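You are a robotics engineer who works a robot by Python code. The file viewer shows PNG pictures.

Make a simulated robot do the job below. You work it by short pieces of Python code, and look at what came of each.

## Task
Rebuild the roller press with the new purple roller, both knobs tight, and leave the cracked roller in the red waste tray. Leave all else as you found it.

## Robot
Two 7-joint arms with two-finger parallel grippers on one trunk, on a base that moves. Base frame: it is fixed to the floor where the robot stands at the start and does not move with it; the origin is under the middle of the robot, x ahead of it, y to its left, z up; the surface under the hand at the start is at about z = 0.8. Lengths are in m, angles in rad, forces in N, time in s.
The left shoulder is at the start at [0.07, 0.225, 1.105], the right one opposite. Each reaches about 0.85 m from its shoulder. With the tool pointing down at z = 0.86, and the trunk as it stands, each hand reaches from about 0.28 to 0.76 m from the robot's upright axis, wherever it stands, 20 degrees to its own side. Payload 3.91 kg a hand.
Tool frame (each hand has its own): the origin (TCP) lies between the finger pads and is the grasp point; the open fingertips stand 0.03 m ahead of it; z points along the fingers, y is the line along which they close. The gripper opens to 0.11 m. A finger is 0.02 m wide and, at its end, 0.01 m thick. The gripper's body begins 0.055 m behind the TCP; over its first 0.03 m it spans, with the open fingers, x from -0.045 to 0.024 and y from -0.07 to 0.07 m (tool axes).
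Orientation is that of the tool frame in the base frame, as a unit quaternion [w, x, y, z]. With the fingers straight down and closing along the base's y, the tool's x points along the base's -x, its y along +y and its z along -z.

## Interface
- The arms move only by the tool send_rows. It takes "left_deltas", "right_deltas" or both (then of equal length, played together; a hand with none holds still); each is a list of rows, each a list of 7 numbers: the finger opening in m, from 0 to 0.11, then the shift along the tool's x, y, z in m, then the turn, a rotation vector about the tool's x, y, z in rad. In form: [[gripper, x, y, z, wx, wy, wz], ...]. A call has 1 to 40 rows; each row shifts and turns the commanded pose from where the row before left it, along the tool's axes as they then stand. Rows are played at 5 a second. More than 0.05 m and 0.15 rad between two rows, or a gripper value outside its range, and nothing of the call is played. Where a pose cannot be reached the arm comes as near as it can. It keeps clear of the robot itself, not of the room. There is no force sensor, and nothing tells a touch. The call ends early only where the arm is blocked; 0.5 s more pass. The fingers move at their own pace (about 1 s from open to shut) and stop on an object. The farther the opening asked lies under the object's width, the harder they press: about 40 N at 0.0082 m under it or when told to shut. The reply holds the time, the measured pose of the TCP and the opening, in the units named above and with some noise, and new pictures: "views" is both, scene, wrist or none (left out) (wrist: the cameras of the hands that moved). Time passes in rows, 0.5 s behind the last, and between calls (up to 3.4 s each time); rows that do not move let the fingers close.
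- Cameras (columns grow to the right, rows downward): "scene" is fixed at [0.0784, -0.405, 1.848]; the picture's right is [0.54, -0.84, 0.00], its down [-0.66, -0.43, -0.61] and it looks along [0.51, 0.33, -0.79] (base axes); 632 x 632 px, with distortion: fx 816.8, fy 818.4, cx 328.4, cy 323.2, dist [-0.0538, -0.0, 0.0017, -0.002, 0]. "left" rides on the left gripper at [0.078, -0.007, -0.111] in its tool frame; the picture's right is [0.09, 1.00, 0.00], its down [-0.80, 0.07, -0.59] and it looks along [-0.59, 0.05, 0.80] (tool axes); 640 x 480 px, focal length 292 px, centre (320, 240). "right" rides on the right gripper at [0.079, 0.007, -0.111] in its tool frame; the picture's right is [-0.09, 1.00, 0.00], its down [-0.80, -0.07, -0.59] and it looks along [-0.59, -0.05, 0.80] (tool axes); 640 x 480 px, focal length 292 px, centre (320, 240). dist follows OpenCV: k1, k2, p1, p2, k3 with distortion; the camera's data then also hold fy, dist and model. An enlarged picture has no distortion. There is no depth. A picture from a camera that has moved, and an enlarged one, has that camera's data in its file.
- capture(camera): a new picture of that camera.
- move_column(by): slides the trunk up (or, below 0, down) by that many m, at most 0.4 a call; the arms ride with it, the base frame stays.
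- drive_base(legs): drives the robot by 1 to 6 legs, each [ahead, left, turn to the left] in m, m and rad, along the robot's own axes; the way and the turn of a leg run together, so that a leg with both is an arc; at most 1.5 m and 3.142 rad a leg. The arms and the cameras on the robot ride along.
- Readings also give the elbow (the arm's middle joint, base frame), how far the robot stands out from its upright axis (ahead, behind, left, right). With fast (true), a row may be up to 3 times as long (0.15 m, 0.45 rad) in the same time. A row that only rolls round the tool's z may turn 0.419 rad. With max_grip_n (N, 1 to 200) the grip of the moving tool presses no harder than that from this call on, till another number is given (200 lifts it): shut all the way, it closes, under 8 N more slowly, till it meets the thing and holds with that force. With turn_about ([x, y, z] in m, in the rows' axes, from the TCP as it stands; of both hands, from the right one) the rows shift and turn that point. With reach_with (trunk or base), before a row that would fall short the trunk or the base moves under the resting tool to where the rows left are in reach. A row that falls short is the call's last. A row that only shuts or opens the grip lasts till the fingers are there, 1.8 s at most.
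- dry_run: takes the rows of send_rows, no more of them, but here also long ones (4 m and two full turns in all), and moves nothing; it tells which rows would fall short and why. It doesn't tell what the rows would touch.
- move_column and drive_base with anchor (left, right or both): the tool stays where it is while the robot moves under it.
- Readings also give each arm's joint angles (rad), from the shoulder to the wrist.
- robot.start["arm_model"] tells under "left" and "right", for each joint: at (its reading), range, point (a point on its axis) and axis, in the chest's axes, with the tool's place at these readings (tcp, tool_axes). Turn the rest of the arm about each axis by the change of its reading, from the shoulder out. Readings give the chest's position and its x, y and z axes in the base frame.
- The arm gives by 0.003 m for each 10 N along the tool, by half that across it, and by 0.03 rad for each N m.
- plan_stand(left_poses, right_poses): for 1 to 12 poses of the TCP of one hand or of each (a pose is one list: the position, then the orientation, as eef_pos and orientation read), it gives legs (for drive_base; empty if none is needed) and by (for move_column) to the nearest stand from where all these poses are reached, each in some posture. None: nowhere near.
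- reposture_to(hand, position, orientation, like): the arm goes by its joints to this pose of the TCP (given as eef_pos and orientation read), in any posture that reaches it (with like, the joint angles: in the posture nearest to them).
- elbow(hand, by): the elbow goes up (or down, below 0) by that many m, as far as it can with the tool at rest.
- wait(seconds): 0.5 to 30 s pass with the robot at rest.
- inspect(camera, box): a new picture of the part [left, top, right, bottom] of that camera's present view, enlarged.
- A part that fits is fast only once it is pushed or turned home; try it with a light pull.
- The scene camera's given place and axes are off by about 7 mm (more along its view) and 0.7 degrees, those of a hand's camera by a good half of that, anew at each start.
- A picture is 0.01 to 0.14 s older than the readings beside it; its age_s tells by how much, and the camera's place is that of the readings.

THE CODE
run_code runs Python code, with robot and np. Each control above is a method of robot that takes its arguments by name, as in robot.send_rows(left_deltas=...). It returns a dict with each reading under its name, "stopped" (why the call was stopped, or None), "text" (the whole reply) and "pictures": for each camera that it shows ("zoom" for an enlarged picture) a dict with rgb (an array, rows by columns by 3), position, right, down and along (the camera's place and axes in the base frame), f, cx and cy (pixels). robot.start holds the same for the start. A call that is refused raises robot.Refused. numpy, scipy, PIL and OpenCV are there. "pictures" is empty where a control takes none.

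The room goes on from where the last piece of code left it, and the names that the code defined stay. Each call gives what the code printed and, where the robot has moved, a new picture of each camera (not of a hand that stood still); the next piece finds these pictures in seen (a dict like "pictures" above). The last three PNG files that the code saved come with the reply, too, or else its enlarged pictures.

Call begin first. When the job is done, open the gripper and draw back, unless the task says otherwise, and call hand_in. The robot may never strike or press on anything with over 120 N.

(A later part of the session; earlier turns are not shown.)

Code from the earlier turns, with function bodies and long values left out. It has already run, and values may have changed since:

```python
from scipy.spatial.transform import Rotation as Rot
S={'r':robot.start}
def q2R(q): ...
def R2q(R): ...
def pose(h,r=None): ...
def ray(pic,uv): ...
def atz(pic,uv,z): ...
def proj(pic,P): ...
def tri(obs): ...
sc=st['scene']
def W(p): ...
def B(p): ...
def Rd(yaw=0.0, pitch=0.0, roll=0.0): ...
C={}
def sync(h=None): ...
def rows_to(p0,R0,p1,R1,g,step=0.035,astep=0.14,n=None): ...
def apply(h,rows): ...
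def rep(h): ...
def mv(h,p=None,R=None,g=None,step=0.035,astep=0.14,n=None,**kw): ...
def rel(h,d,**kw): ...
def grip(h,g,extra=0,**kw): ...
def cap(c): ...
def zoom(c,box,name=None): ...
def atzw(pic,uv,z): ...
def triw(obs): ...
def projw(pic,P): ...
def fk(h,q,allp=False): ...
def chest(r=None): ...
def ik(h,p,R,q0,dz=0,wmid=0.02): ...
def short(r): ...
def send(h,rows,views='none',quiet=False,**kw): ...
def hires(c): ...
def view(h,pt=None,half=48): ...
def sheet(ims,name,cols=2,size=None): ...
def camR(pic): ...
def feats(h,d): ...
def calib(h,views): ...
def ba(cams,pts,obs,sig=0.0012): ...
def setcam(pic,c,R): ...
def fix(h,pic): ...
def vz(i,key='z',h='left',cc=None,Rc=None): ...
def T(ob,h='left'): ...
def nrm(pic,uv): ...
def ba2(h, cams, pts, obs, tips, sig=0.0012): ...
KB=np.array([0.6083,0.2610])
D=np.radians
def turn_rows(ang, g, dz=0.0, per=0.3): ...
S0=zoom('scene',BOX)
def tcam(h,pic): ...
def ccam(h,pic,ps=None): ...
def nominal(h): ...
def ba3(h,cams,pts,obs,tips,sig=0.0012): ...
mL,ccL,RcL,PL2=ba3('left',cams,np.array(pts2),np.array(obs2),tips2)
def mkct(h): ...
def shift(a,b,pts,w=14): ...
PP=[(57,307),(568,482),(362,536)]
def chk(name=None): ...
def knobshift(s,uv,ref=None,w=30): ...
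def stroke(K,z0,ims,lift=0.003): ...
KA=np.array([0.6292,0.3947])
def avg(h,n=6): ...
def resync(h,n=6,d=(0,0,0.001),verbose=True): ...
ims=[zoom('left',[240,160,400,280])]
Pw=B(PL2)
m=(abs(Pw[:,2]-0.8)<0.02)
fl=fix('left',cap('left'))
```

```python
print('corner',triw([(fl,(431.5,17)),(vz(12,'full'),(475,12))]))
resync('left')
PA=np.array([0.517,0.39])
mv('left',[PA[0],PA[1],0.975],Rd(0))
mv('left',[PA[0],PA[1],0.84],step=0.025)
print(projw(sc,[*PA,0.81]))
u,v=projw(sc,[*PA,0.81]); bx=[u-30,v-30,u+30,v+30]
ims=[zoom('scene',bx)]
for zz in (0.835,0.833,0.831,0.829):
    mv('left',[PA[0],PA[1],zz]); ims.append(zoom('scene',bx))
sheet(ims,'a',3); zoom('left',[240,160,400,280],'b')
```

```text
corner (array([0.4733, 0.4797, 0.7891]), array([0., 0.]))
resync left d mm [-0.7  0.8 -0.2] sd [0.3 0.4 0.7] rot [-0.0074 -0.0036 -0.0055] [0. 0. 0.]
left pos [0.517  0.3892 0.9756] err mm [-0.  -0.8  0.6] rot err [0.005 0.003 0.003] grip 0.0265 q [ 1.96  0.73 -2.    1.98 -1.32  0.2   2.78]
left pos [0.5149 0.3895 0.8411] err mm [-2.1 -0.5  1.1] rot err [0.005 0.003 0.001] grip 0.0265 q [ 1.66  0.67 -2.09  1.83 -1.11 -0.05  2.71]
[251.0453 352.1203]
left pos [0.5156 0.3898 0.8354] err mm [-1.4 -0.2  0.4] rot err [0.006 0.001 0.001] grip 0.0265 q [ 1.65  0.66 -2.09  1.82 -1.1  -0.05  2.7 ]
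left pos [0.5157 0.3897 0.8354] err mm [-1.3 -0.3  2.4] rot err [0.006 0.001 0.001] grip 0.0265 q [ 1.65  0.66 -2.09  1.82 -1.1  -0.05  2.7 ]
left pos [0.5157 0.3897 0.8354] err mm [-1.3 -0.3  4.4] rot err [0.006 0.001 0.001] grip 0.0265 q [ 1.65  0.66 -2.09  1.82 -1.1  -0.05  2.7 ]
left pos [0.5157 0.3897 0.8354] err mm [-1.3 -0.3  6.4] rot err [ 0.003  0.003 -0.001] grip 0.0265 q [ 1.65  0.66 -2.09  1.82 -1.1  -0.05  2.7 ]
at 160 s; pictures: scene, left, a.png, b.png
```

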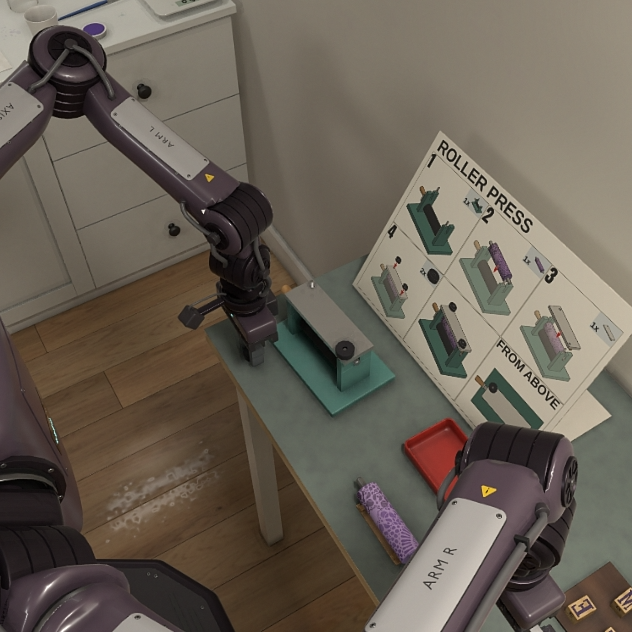

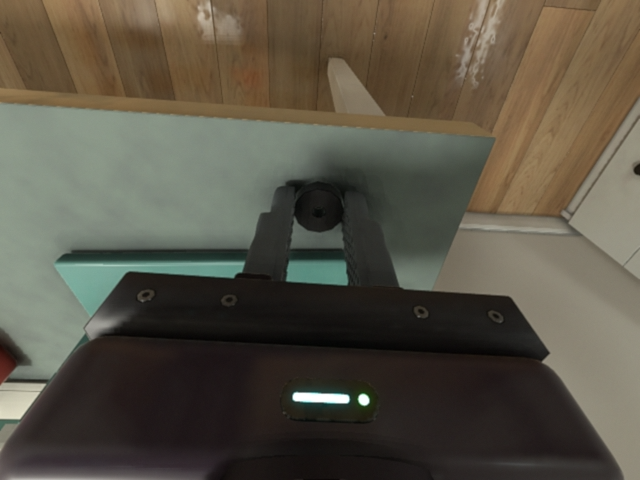

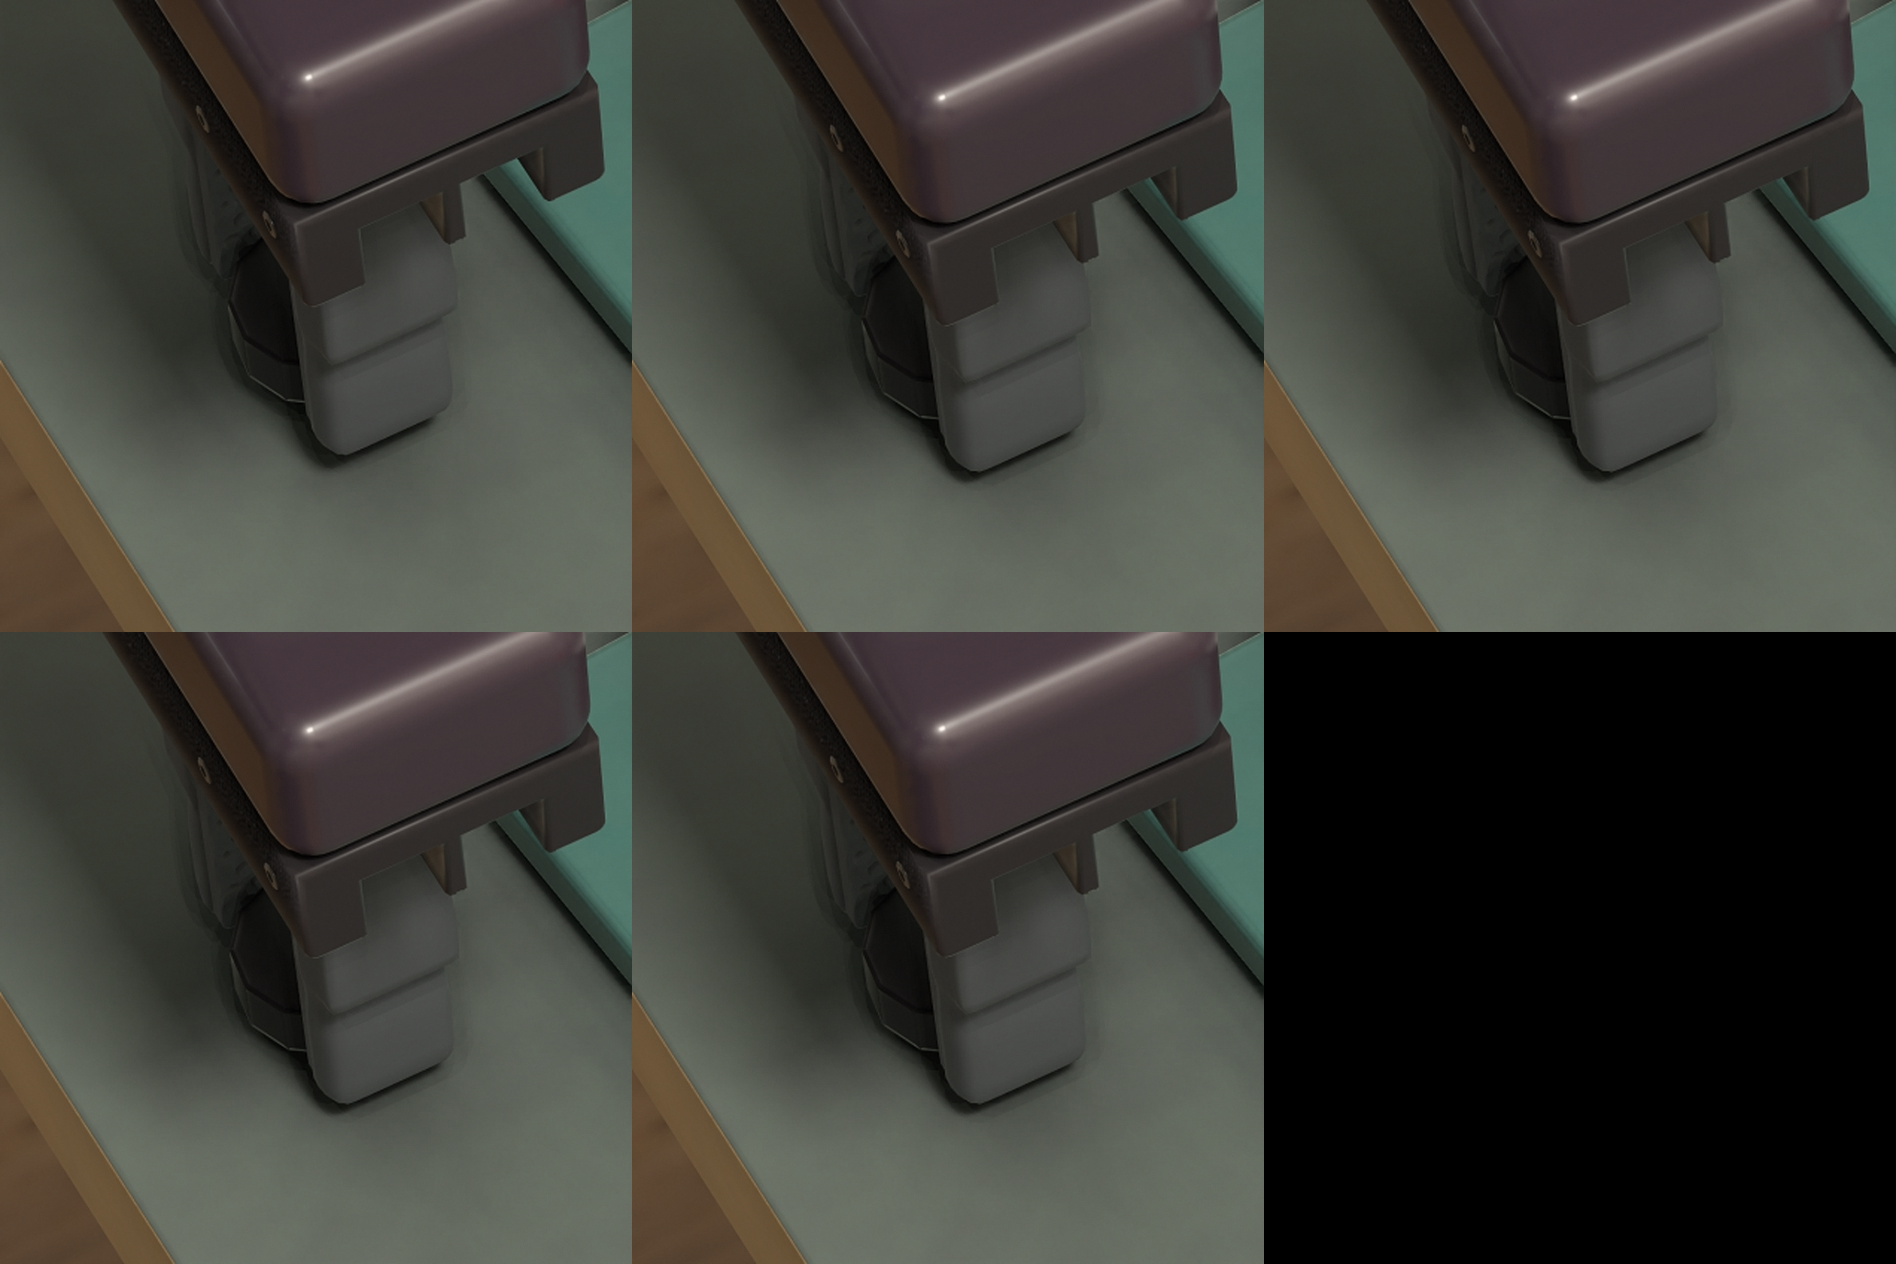

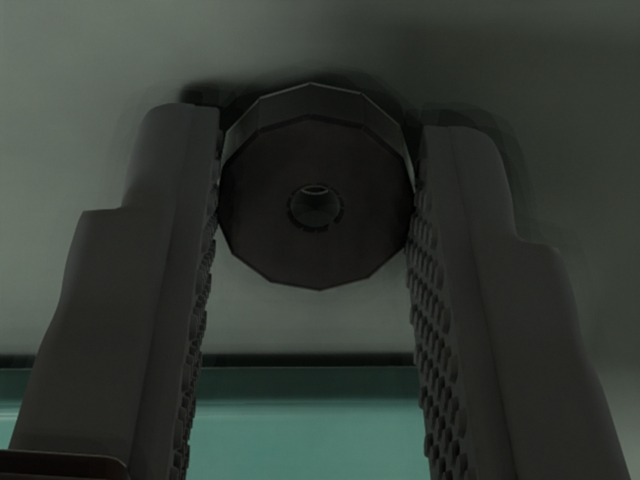

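```python
mv('left',[PA[0],PA[1],0.834])
grip('left',0.046)
za=zoom('left',[240,160,400,280])
mv('left',[PA[0],PA[1],0.86],step=0.01)
zb=zoom('left',[240,120,400,240]); sheet([za,zb],'a')
mv('left',[PA[0],PA[1],0.975])
resync('left')
zoom('scene',bx,'b')
```

```text
left pos [0.516  0.3897 0.8354] err mm [-1.  -0.3  1.4] rot err [ 0.005  0.005 -0.001] grip 0.0265 q [ 1.65  0.67 -2.08  1.82 -1.11 -0.05  2.7 ]
left pos [0.5159 0.3903 0.8339] err mm [-1.1  0.3 -0.1] rot err [0.004 0.007 0.007] grip 0.0455 q [ 1.65  0.66 -2.08  1.82 -1.11 -0.05  2.7 ]
left pos [0.5169 0.3902 0.859 ] err mm [-0.1  0.2 -1. ] rot err [0.003 0.005 0.007] grip 0.0455 q [ 1.69  0.69 -2.05  1.86 -1.16 -0.02  2.72]
left pos [0.5187 0.3902 0.9757] err mm [1.7 0.2 0.7] rot err [0.002 0.007 0.007] grip 0.0455 q [ 1.99  0.72 -2.02  1.97 -1.3   0.22  2.79]
resync left d mm [0.4 0.  0.1] sd [0.3 0.2 0.5] rot [0.0036 0.0064 0.0083] [0.001  0.0009 0.0011]
at 166 s; pictures: scene, left, a.png, b.png
```

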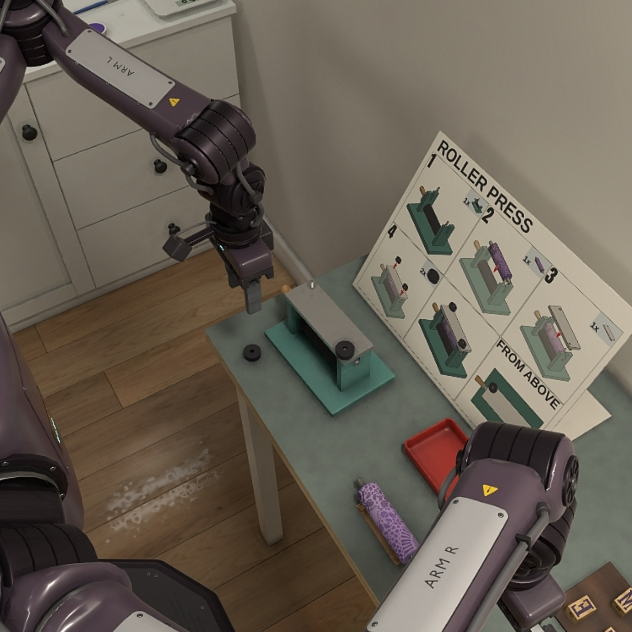

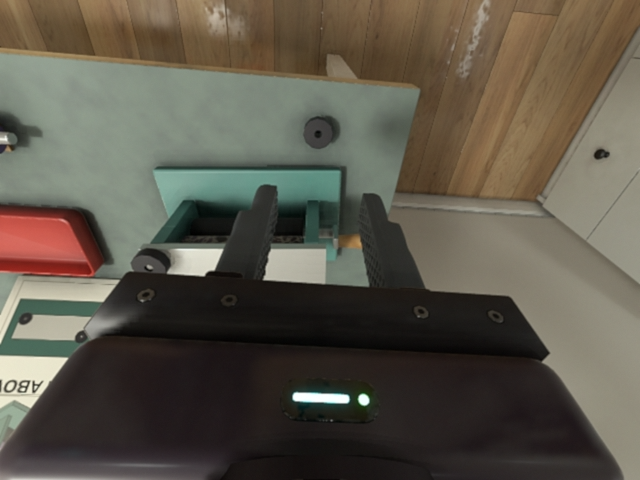

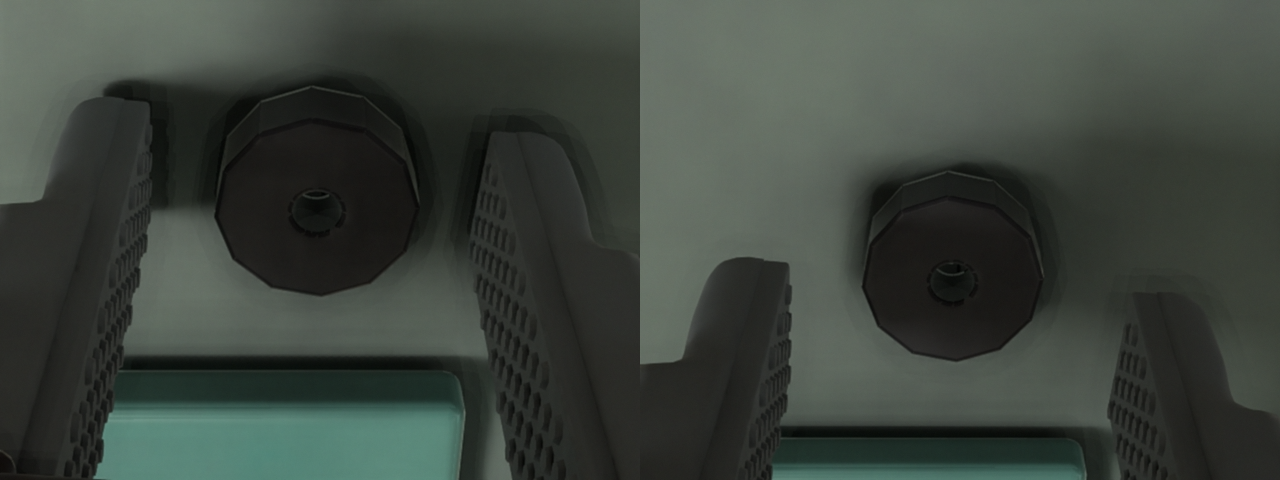

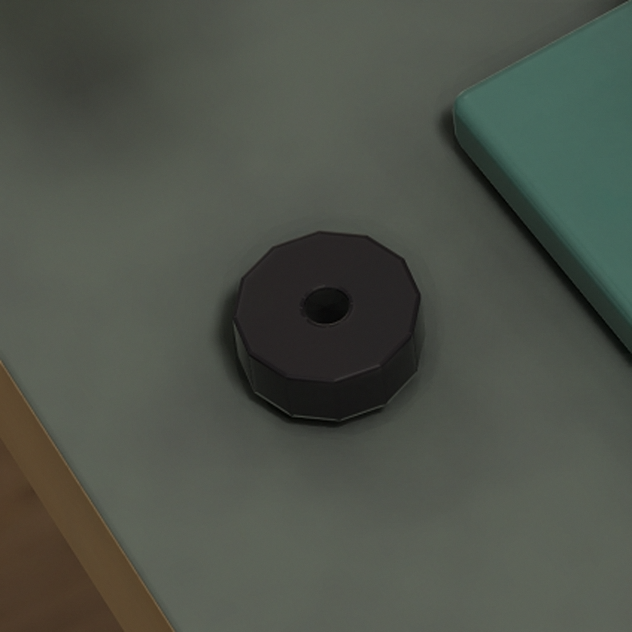

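```python
mv('left',[KB[0],KB[1],0.975],Rd(D(-4.5)))
send('left',turn_rows(D(-300),0.046,per=0.4))
mv('left',[KB[0],KB[1],0.9335],step=0.012)
z=zoom('left',[240,160,400,280],'a'); chk('b')
def knobfit(z,h='left',guess=None,show=None):
    # fit the top face's hole centre is done by eye; this returns tool-frame point for a pixel at a tool depth
    pass
```

```text
left pos [0.607  0.2605 0.9738] err mm [-1.3 -0.5 -1.2] rot err [-0.003 -0.007  0.001] grip 0.0455 q [ 1.88  0.22 -1.97  1.43 -1.27  0.34  2.69]
left pos [0.6079 0.2609 0.9749] err mm [-0.4 -0.1 -0.1] rot err [ 0.003 -0.003 -0.006] grip 0.0455 q [ 2.07  0.12 -2.26  1.49 -0.99  0.53 -2.4 ]
left pos [0.6079 0.2596 0.9326] err mm [-0.4 -1.4 -0.9] rot err [ 0.003 -0.    -0.004] grip 0.0455 q [ 1.98  0.11 -2.28  1.47 -0.94  0.47 -2.39]
press shift px (0.37mm each) [(0, 0, 0.95), (0, 0, 0.99), (0, 0, 0.99)]
at 172 s; pictures: scene, left, a.png, b.png
```

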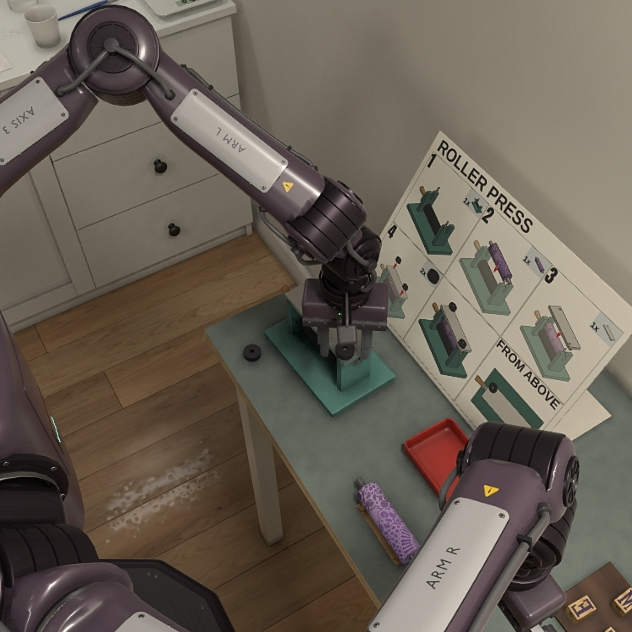

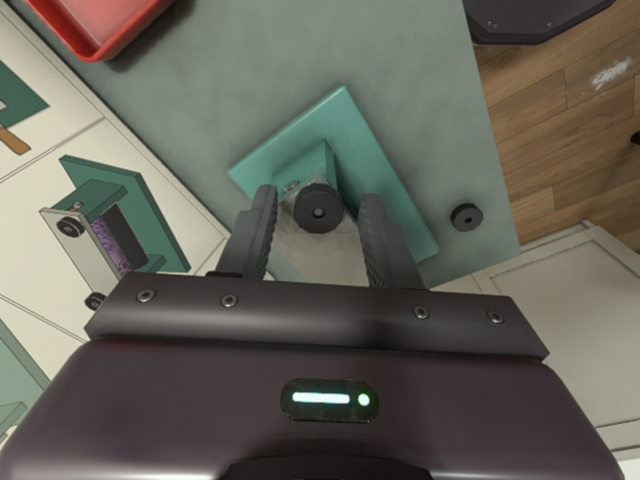

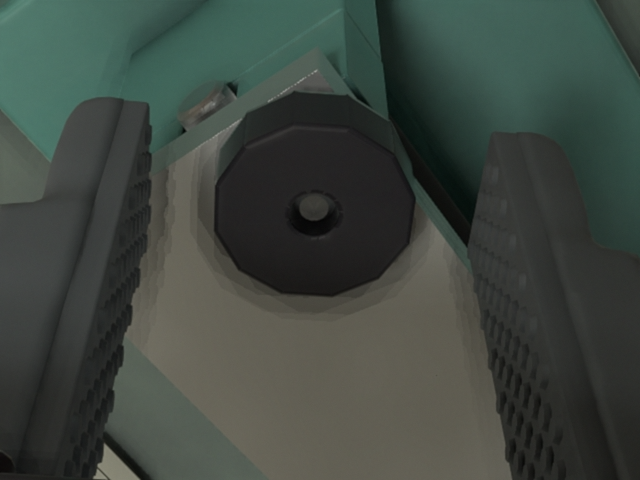

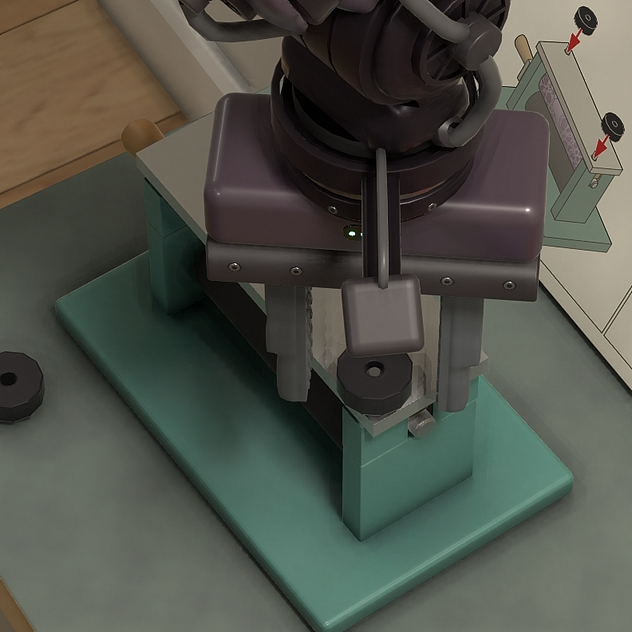

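```python
grip('left',0.0,extra=1)
send('left',turn_rows(D(12),0.0,per=0.06)); s=chk()
if max(abs(a[0])+abs(a[1]) for a in shift(S0,s,PP))>2: raise RuntimeError('press moved')
send('left',turn_rows(D(288),0.0,dz=0.001))
ims=[zoom('left',[240,160,400,280])]; sc_=[]
for k in range(1,6):
    grip('left',0.046,quiet=True)
    send('left',turn_rows(D(-300),0.046,per=0.4))
    sc_.append(zoom('scene',[315,320,375,380]))
    mv('left',[KB[0],KB[1],0.9335+0.001*k],quiet=True)
    grip('left',0.0,extra=1,quiet=True)
    send('left',turn_rows(D(300),0.0,dz=0.001))
    ims.append(zoom('left',[240,160,400,280]))
chk(); sheet(ims,'a',3); sheet(sc_,'b',3)
```

```text
left pos [0.6077 0.259  0.9338] err mm [-0.6 -2.   0.3] rot err [ 0.001 -0.004 -0.002] grip 0.0269 q [ 1.98  0.11 -2.28  1.47 -0.94  0.46 -2.38]
left pos [0.6079 0.2588 0.9338] err mm [-0.4 -2.2  0.3] rot err [-0.001 -0.004 -0.011] grip 0.0269 q [ 1.96  0.12 -2.24  1.46 -0.98  0.44 -2.21]
press shift px (0.37mm each) [(0, 0, 0.95), (0, 0, 0.99), (0, 0, 1.0)]
left pos [0.6052 0.2622 0.9337] err mm [-3.1  1.2 -0.8] rot err [-0.005  0.003 -0.001] grip 0.0269 q [ 1.75  0.22 -1.92  1.37 -1.3   0.23  2.64]
left pos [0.6068 0.2603 0.9326] err mm [-1.5 -0.7 -1.9] rot err [ 0.003 -0.003 -0.004] grip 0.0457 q [ 1.96  0.12 -2.25  1.46 -0.98  0.44 -2.41]
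left pos [0.6073 0.2607 0.934 ] err mm [-1.  -0.3 -1.5] rot err [ 0.002 -0.002 -0.009] grip 0.0251 q [ 1.74  0.22 -1.91  1.37 -1.31  0.22  2.63]
left pos [0.608  0.2605 0.933 ] err mm [-0.3 -0.5 -2.5] rot err [-0.    -0.003 -0.006] grip 0.0458 q [ 1.98  0.11 -2.28  1.47 -0.94  0.46 -2.39]
left pos [0.6086 0.2606 0.934 ] err mm [ 0.3 -0.4 -2.5] rot err [ 0.005 -0.005 -0.011] grip 0.0263 q [ 1.74  0.22 -1.92  1.37 -1.3   0.21  2.63]
left pos [0.6086 0.261  0.9339] err mm [ 0.3 -0.  -2.6] rot err [-0.    -0.003 -0.006] grip 0.0463 q [ 1.96  0.12 -2.25  1.46 -0.98  0.44 -2.41]
left pos [0.6076 0.2607 0.9335] err mm [-0.7 -0.3 -4. ] rot err [ 0.005 -0.003 -0.009] grip 0.0269 q [ 1.72  0.22 -1.9   1.36 -1.32  0.2   2.62]
left pos [0.6075 0.2622 0.9327] err mm [-0.8  1.2 -4.8] rot err [-0.    -0.003 -0.013] grip 0.0454 q [ 1.98  0.11 -2.28  1.46 -0.94  0.46 -2.4 ]
left pos [0.6078 0.2606 0.9342] err mm [-0.5 -0.4 -4.3] rot err [ 0.001 -0.004 -0.014] grip 0.0247 q [ 1.74  0.23 -1.9   1.37 -1.31  0.21  2.62]
left pos [0.6087 0.2599 0.9329] err mm [ 0.4 -1.1 -5.6] rot err [ 0.001 -0.001 -0.018] grip 0.0459 q [ 1.98  0.1  -2.29  1.46 -0.94  0.47 -2.4 ]
left pos [0.6086 0.2597 0.9333] err mm [ 0.3 -1.3 -6.2] rot err [-0.001 -0.004 -0.016] grip 0.0267 q [ 1.76  0.22 -1.94  1.38 -1.28  0.24  2.64]
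press shift px (0.37mm each) [(0, 0, 0.93), (1, 0, 0.99), (0, 0, 0.99)]
at 248 s; pictures: scene, left, a.png, b.png
```

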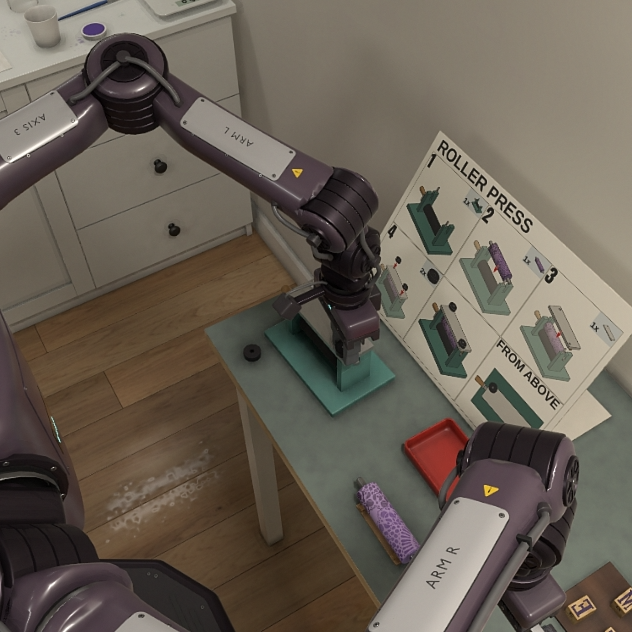

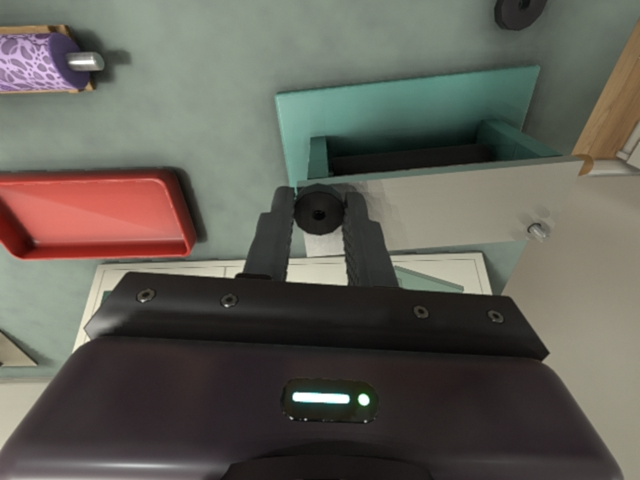

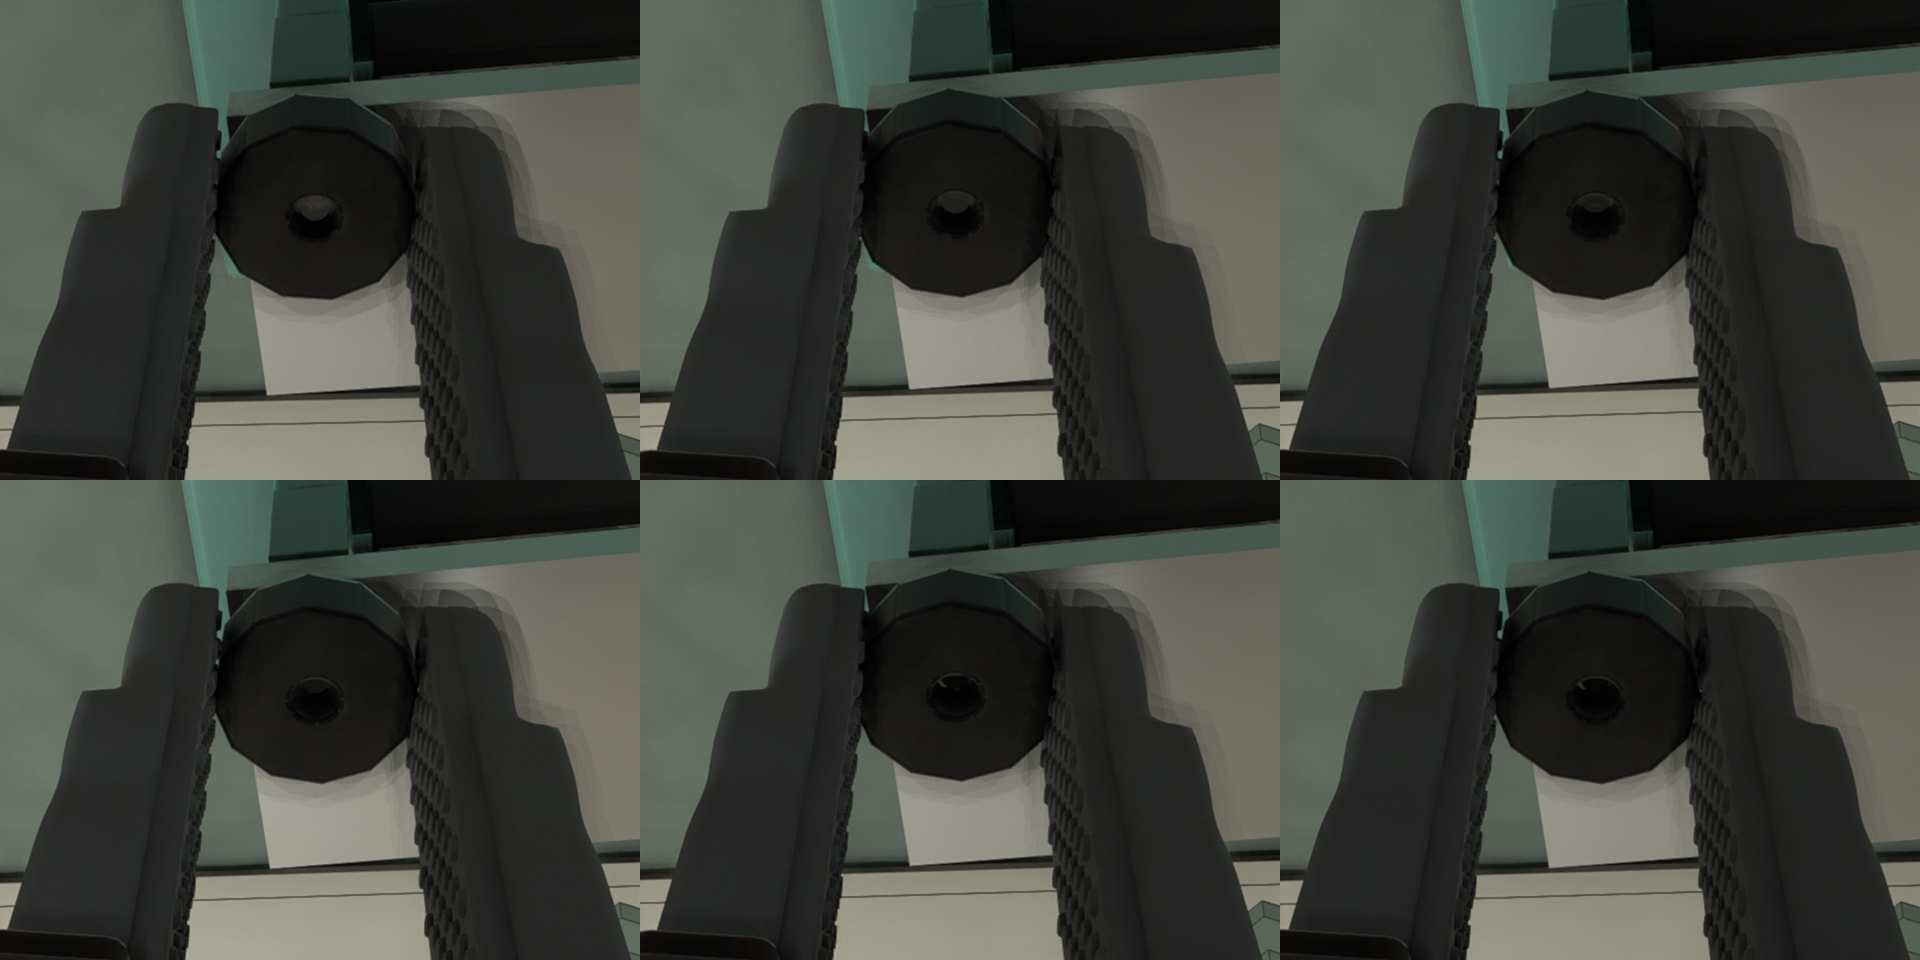

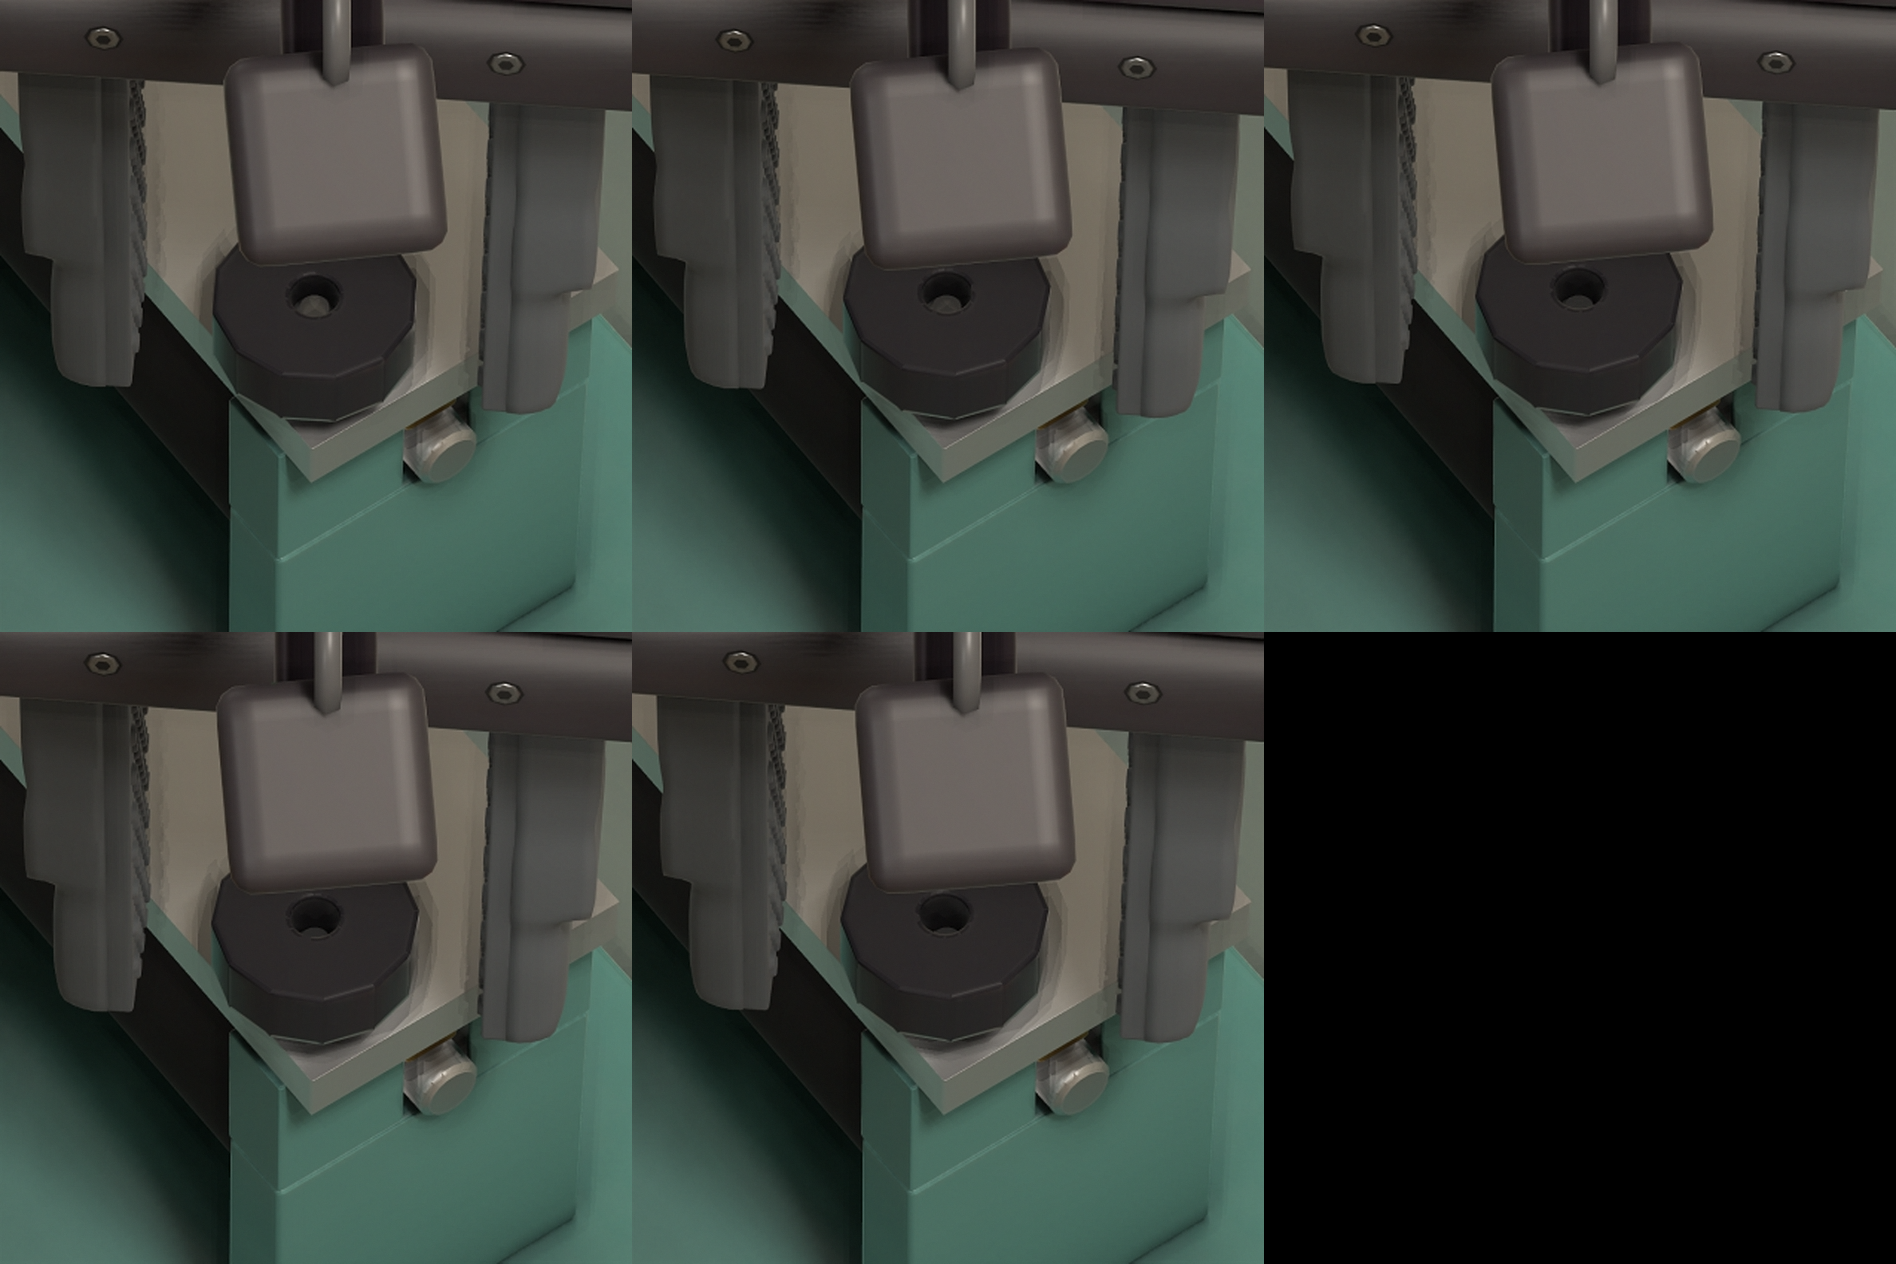

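```python
def rnd(rows):
    out=[];acc=np.zeros(6)
    for w in rows:
        v=np.array(w[1:])+acc; q=np.round(v,4); acc=v-q; out.append([round(float(w[0]),4)]+[float(x) for x in q])
    return out
def send(h,rows,views='none',quiet=False,**kw):
    rows=rnd(rows)
    for i in range(0,len(rows),40):
        ch=rows[i:i+40]
        r=robot.send_rows(**{h+'_deltas':ch},views=views,**kw); S['r']=r
        apply(h,ch)
        if r['stopped'] or short(r):
            print('STOPPED',r['stopped']); print(r['text']); rep(h); sync(h); raise RuntimeError('stopped')
    if not quiet: rep(h)
    return r
C['left']=(C['left'][0]+[0,0,-0.006],Rot.from_rotvec(W([0.001,-0.003,-0.015])).as_matrix()@C['left'][1])
ims=[zoom('left',[240,160,400,280])]
for dz in (0.003,0.003):
    rel('left',[0,0,dz]); ims.append(zoom('left',[240,160,400,280]))
    if B(pose('left')[0]-C['left'][0])[2]<-0.0035: break
sheet(ims,'a',3); chk('b')
```

```text
left pos [0.6078 0.2622 0.9364] err mm [-0.5  1.2 -0.1] rot err [ 0.    -0.003 -0.003] grip 0.0267 q [ 1.76  0.22 -1.94  1.38 -1.28  0.24  2.64]
left pos [0.6083 0.2621 0.9402] err mm [0.  1.1 0.7] rot err [ 0.002 -0.001 -0.003] grip 0.0267 q [ 1.77  0.22 -1.94  1.38 -1.29  0.24  2.64]
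press shift px (0.37mm each) [(0, 0, 0.94), (1, 0, 0.99), (0, 0, 0.99)]
at 249 s; pictures: scene, left, a.png, b.png
```

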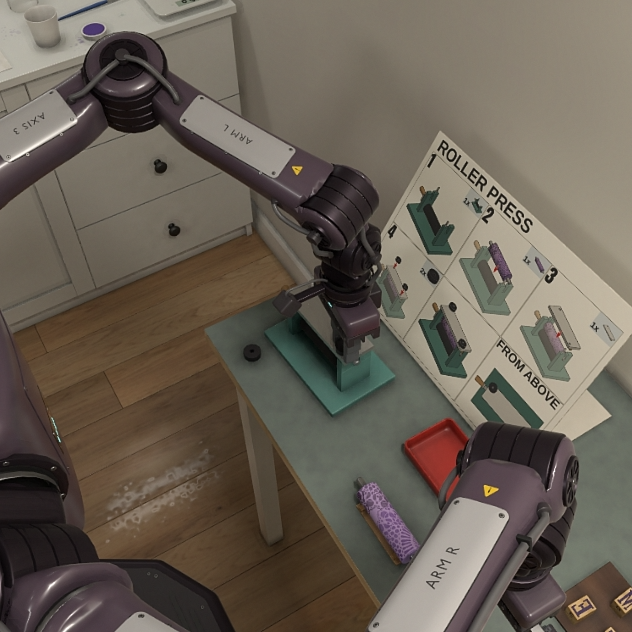

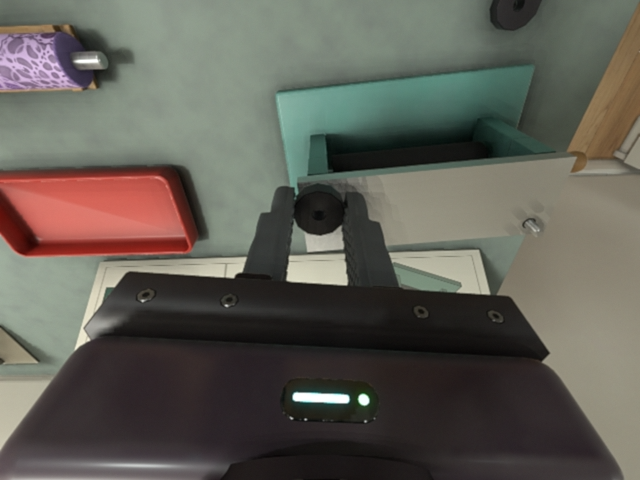

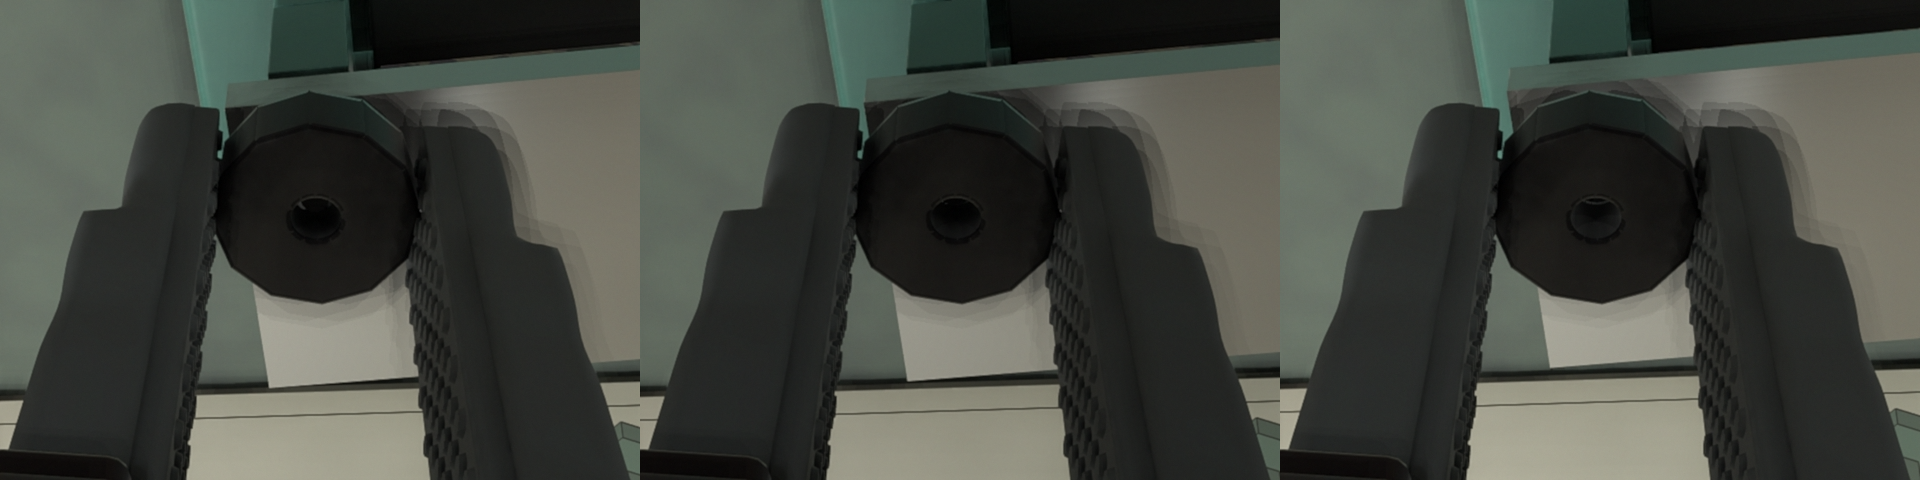

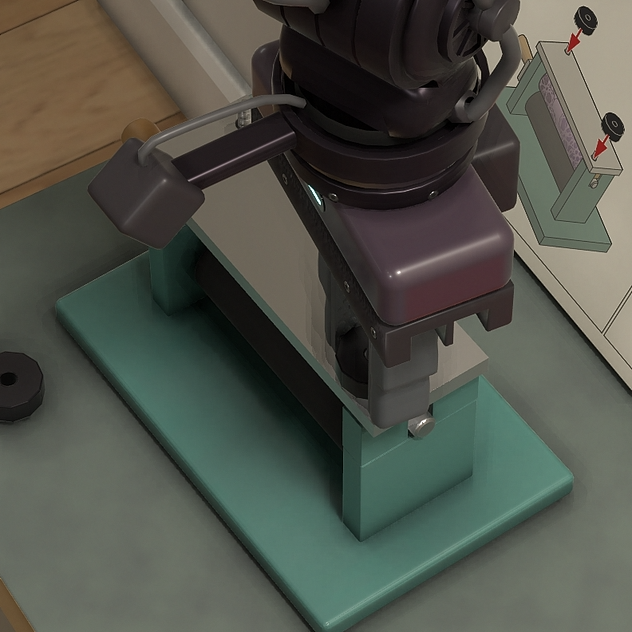

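```python
rel('left',[0,0,0.035],step=0.01)
PB=np.array([0.517,0.31])
mv('left',[PB[0],PB[1],0.975],Rd(0))
mv('left',[PB[0],PB[1],0.842],step=0.025)
def touch_down(h,zmin,dz=0.0015,thr=0.0022):
    e0=B(pose(h)[0]-C[h][0])[2]; zs=[]
    while B(C[h][0])[2]-dz>zmin:
        rel(h,[0,0,-dz],quiet=True); zm=B(pose(h)[0])[2]; zc=B(C[h][0])[2]; zs.append((round(zc,4),round(zm,4)))
        if zm-zc-min(e0,0.0005)>thr and len(zs)>1 and zs[-2][1]-zm<0.0007: break
    print(zs); return zs
zs=touch_down('left',0.826)
zoom('left',[240,160,400,280],'a')
u,v=projw(sc,[*PB,0.81]); bxB=[u-30,v-30,u+30,v+30]; zoom('scene',bxB,'b')
```

```text
left pos [0.607  0.261  0.9744] err mm [-1.3  0.1 -0.1] rot err [-0.    -0.001 -0.003] grip 0.0267 q [ 1.86  0.22 -1.96  1.41 -1.29  0.33  2.66]
left pos [0.5156 0.3101 0.9752] err mm [-1.5  0.1  0.2] rot err [ 0.    -0.002 -0.003] grip 0.0267 q [ 1.94  0.49 -1.96  1.91 -1.27  0.23  2.96]
left pos [0.5159 0.3103 0.8417] err mm [-1.1  0.3 -0.3] rot err [ 0.002 -0.001 -0.003] grip 0.0267 q [ 1.66  0.43 -2.07  1.76 -1.1  -0.01  2.88]
[(np.float64(0.8405), np.float64(0.8415)), (np.float64(0.839), np.float64(0.8388)), (np.float64(0.8375), np.float64(0.8367)), (np.float64(0.836), np.float64(0.8367)), (np.float64(0.8345), np.float64(0.8336)), (np.float64(0.833), np.float64(0.8326)), (np.float64(0.8315), np.float64(0.8308)), (np.float64(0.83), np.float64(0.8305)), (np.float64(0.8285), np.float64(0.8305))]
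at 258 s; pictures: scene, left, a.png, b.png
```

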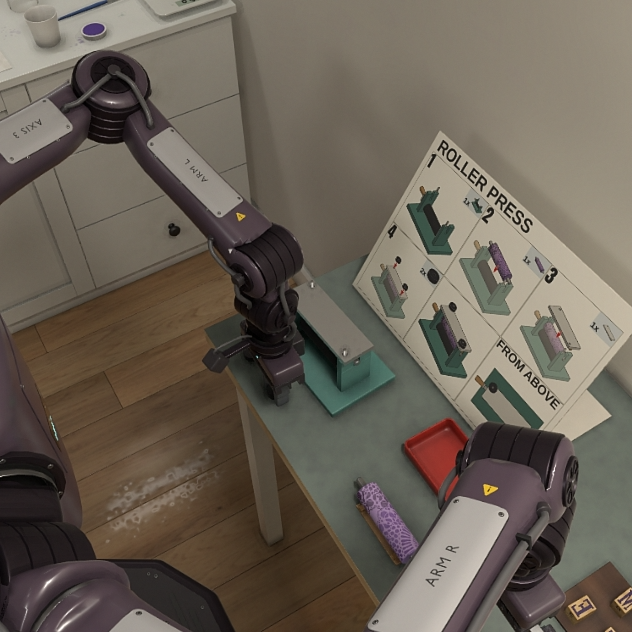

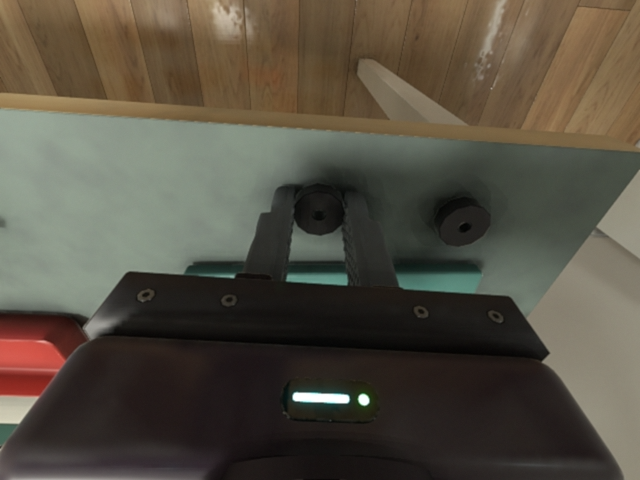

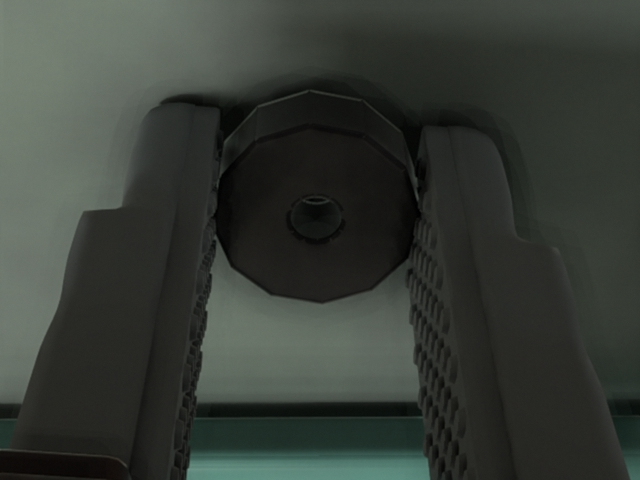

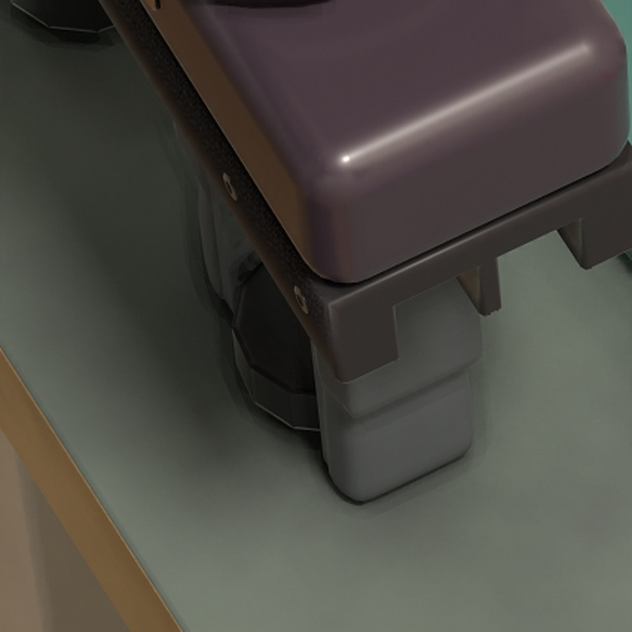

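```python
mv('left',[PB[0],PB[1],0.831])
grip('left',0.046)
mv('left',[PB[0],PB[1],0.86],step=0.01)
mv('left',[PB[0],PB[1],0.99])
PC=np.array([0.6189,0.3278]); PY=D(-4.6)
mv('left',[PC[0],PC[1],0.99],Rd(PY-np.pi/2),g=0.08)
za=zoom('left',[200,0,440,240],'a'); za=fix('left',za); chk('b')
```

```text
left pos [0.5165 0.3097 0.8305] err mm [-0.5 -0.3 -0.5] rot err [ 0.002 -0.001 -0.003] grip 0.0267 q [ 1.57  0.44 -2.01  1.72 -1.13 -0.07  2.84]
left pos [0.5166 0.3093 0.8294] err mm [-0.4 -0.7 -1.6] rot err [ 0.004  0.001 -0.003] grip 0.0463 q [ 1.57  0.44 -2.01  1.72 -1.13 -0.07  2.84]
left pos [0.5163 0.3097 0.8606] err mm [-0.8 -0.3  0.6] rot err [ 0.004  0.001 -0.001] grip 0.0463 q [ 1.62  0.46 -1.97  1.77 -1.19 -0.04  2.86]
left pos [0.5164 0.3093 0.9917] err mm [-0.7 -0.7  1.7] rot err [ 0.004 -0.001 -0.003] grip 0.0463 q [ 1.97  0.49 -1.94  1.91 -1.29  0.27  2.96]
left pos [0.6191 0.3271 0.9889] err mm [ 0.2 -0.7 -1. ] rot err [-0.006  0.002 -0.001] grip 0.0804 q [ 2.08  0.31 -2.24  1.53 -1.07  0.5   1.11]
press shift px (0.37mm each) [(0, 0, 0.97), (1, 0, 0.99), (0, 0, 0.99)]
at 264 s; pictures: scene, left, a.png, b.png
```

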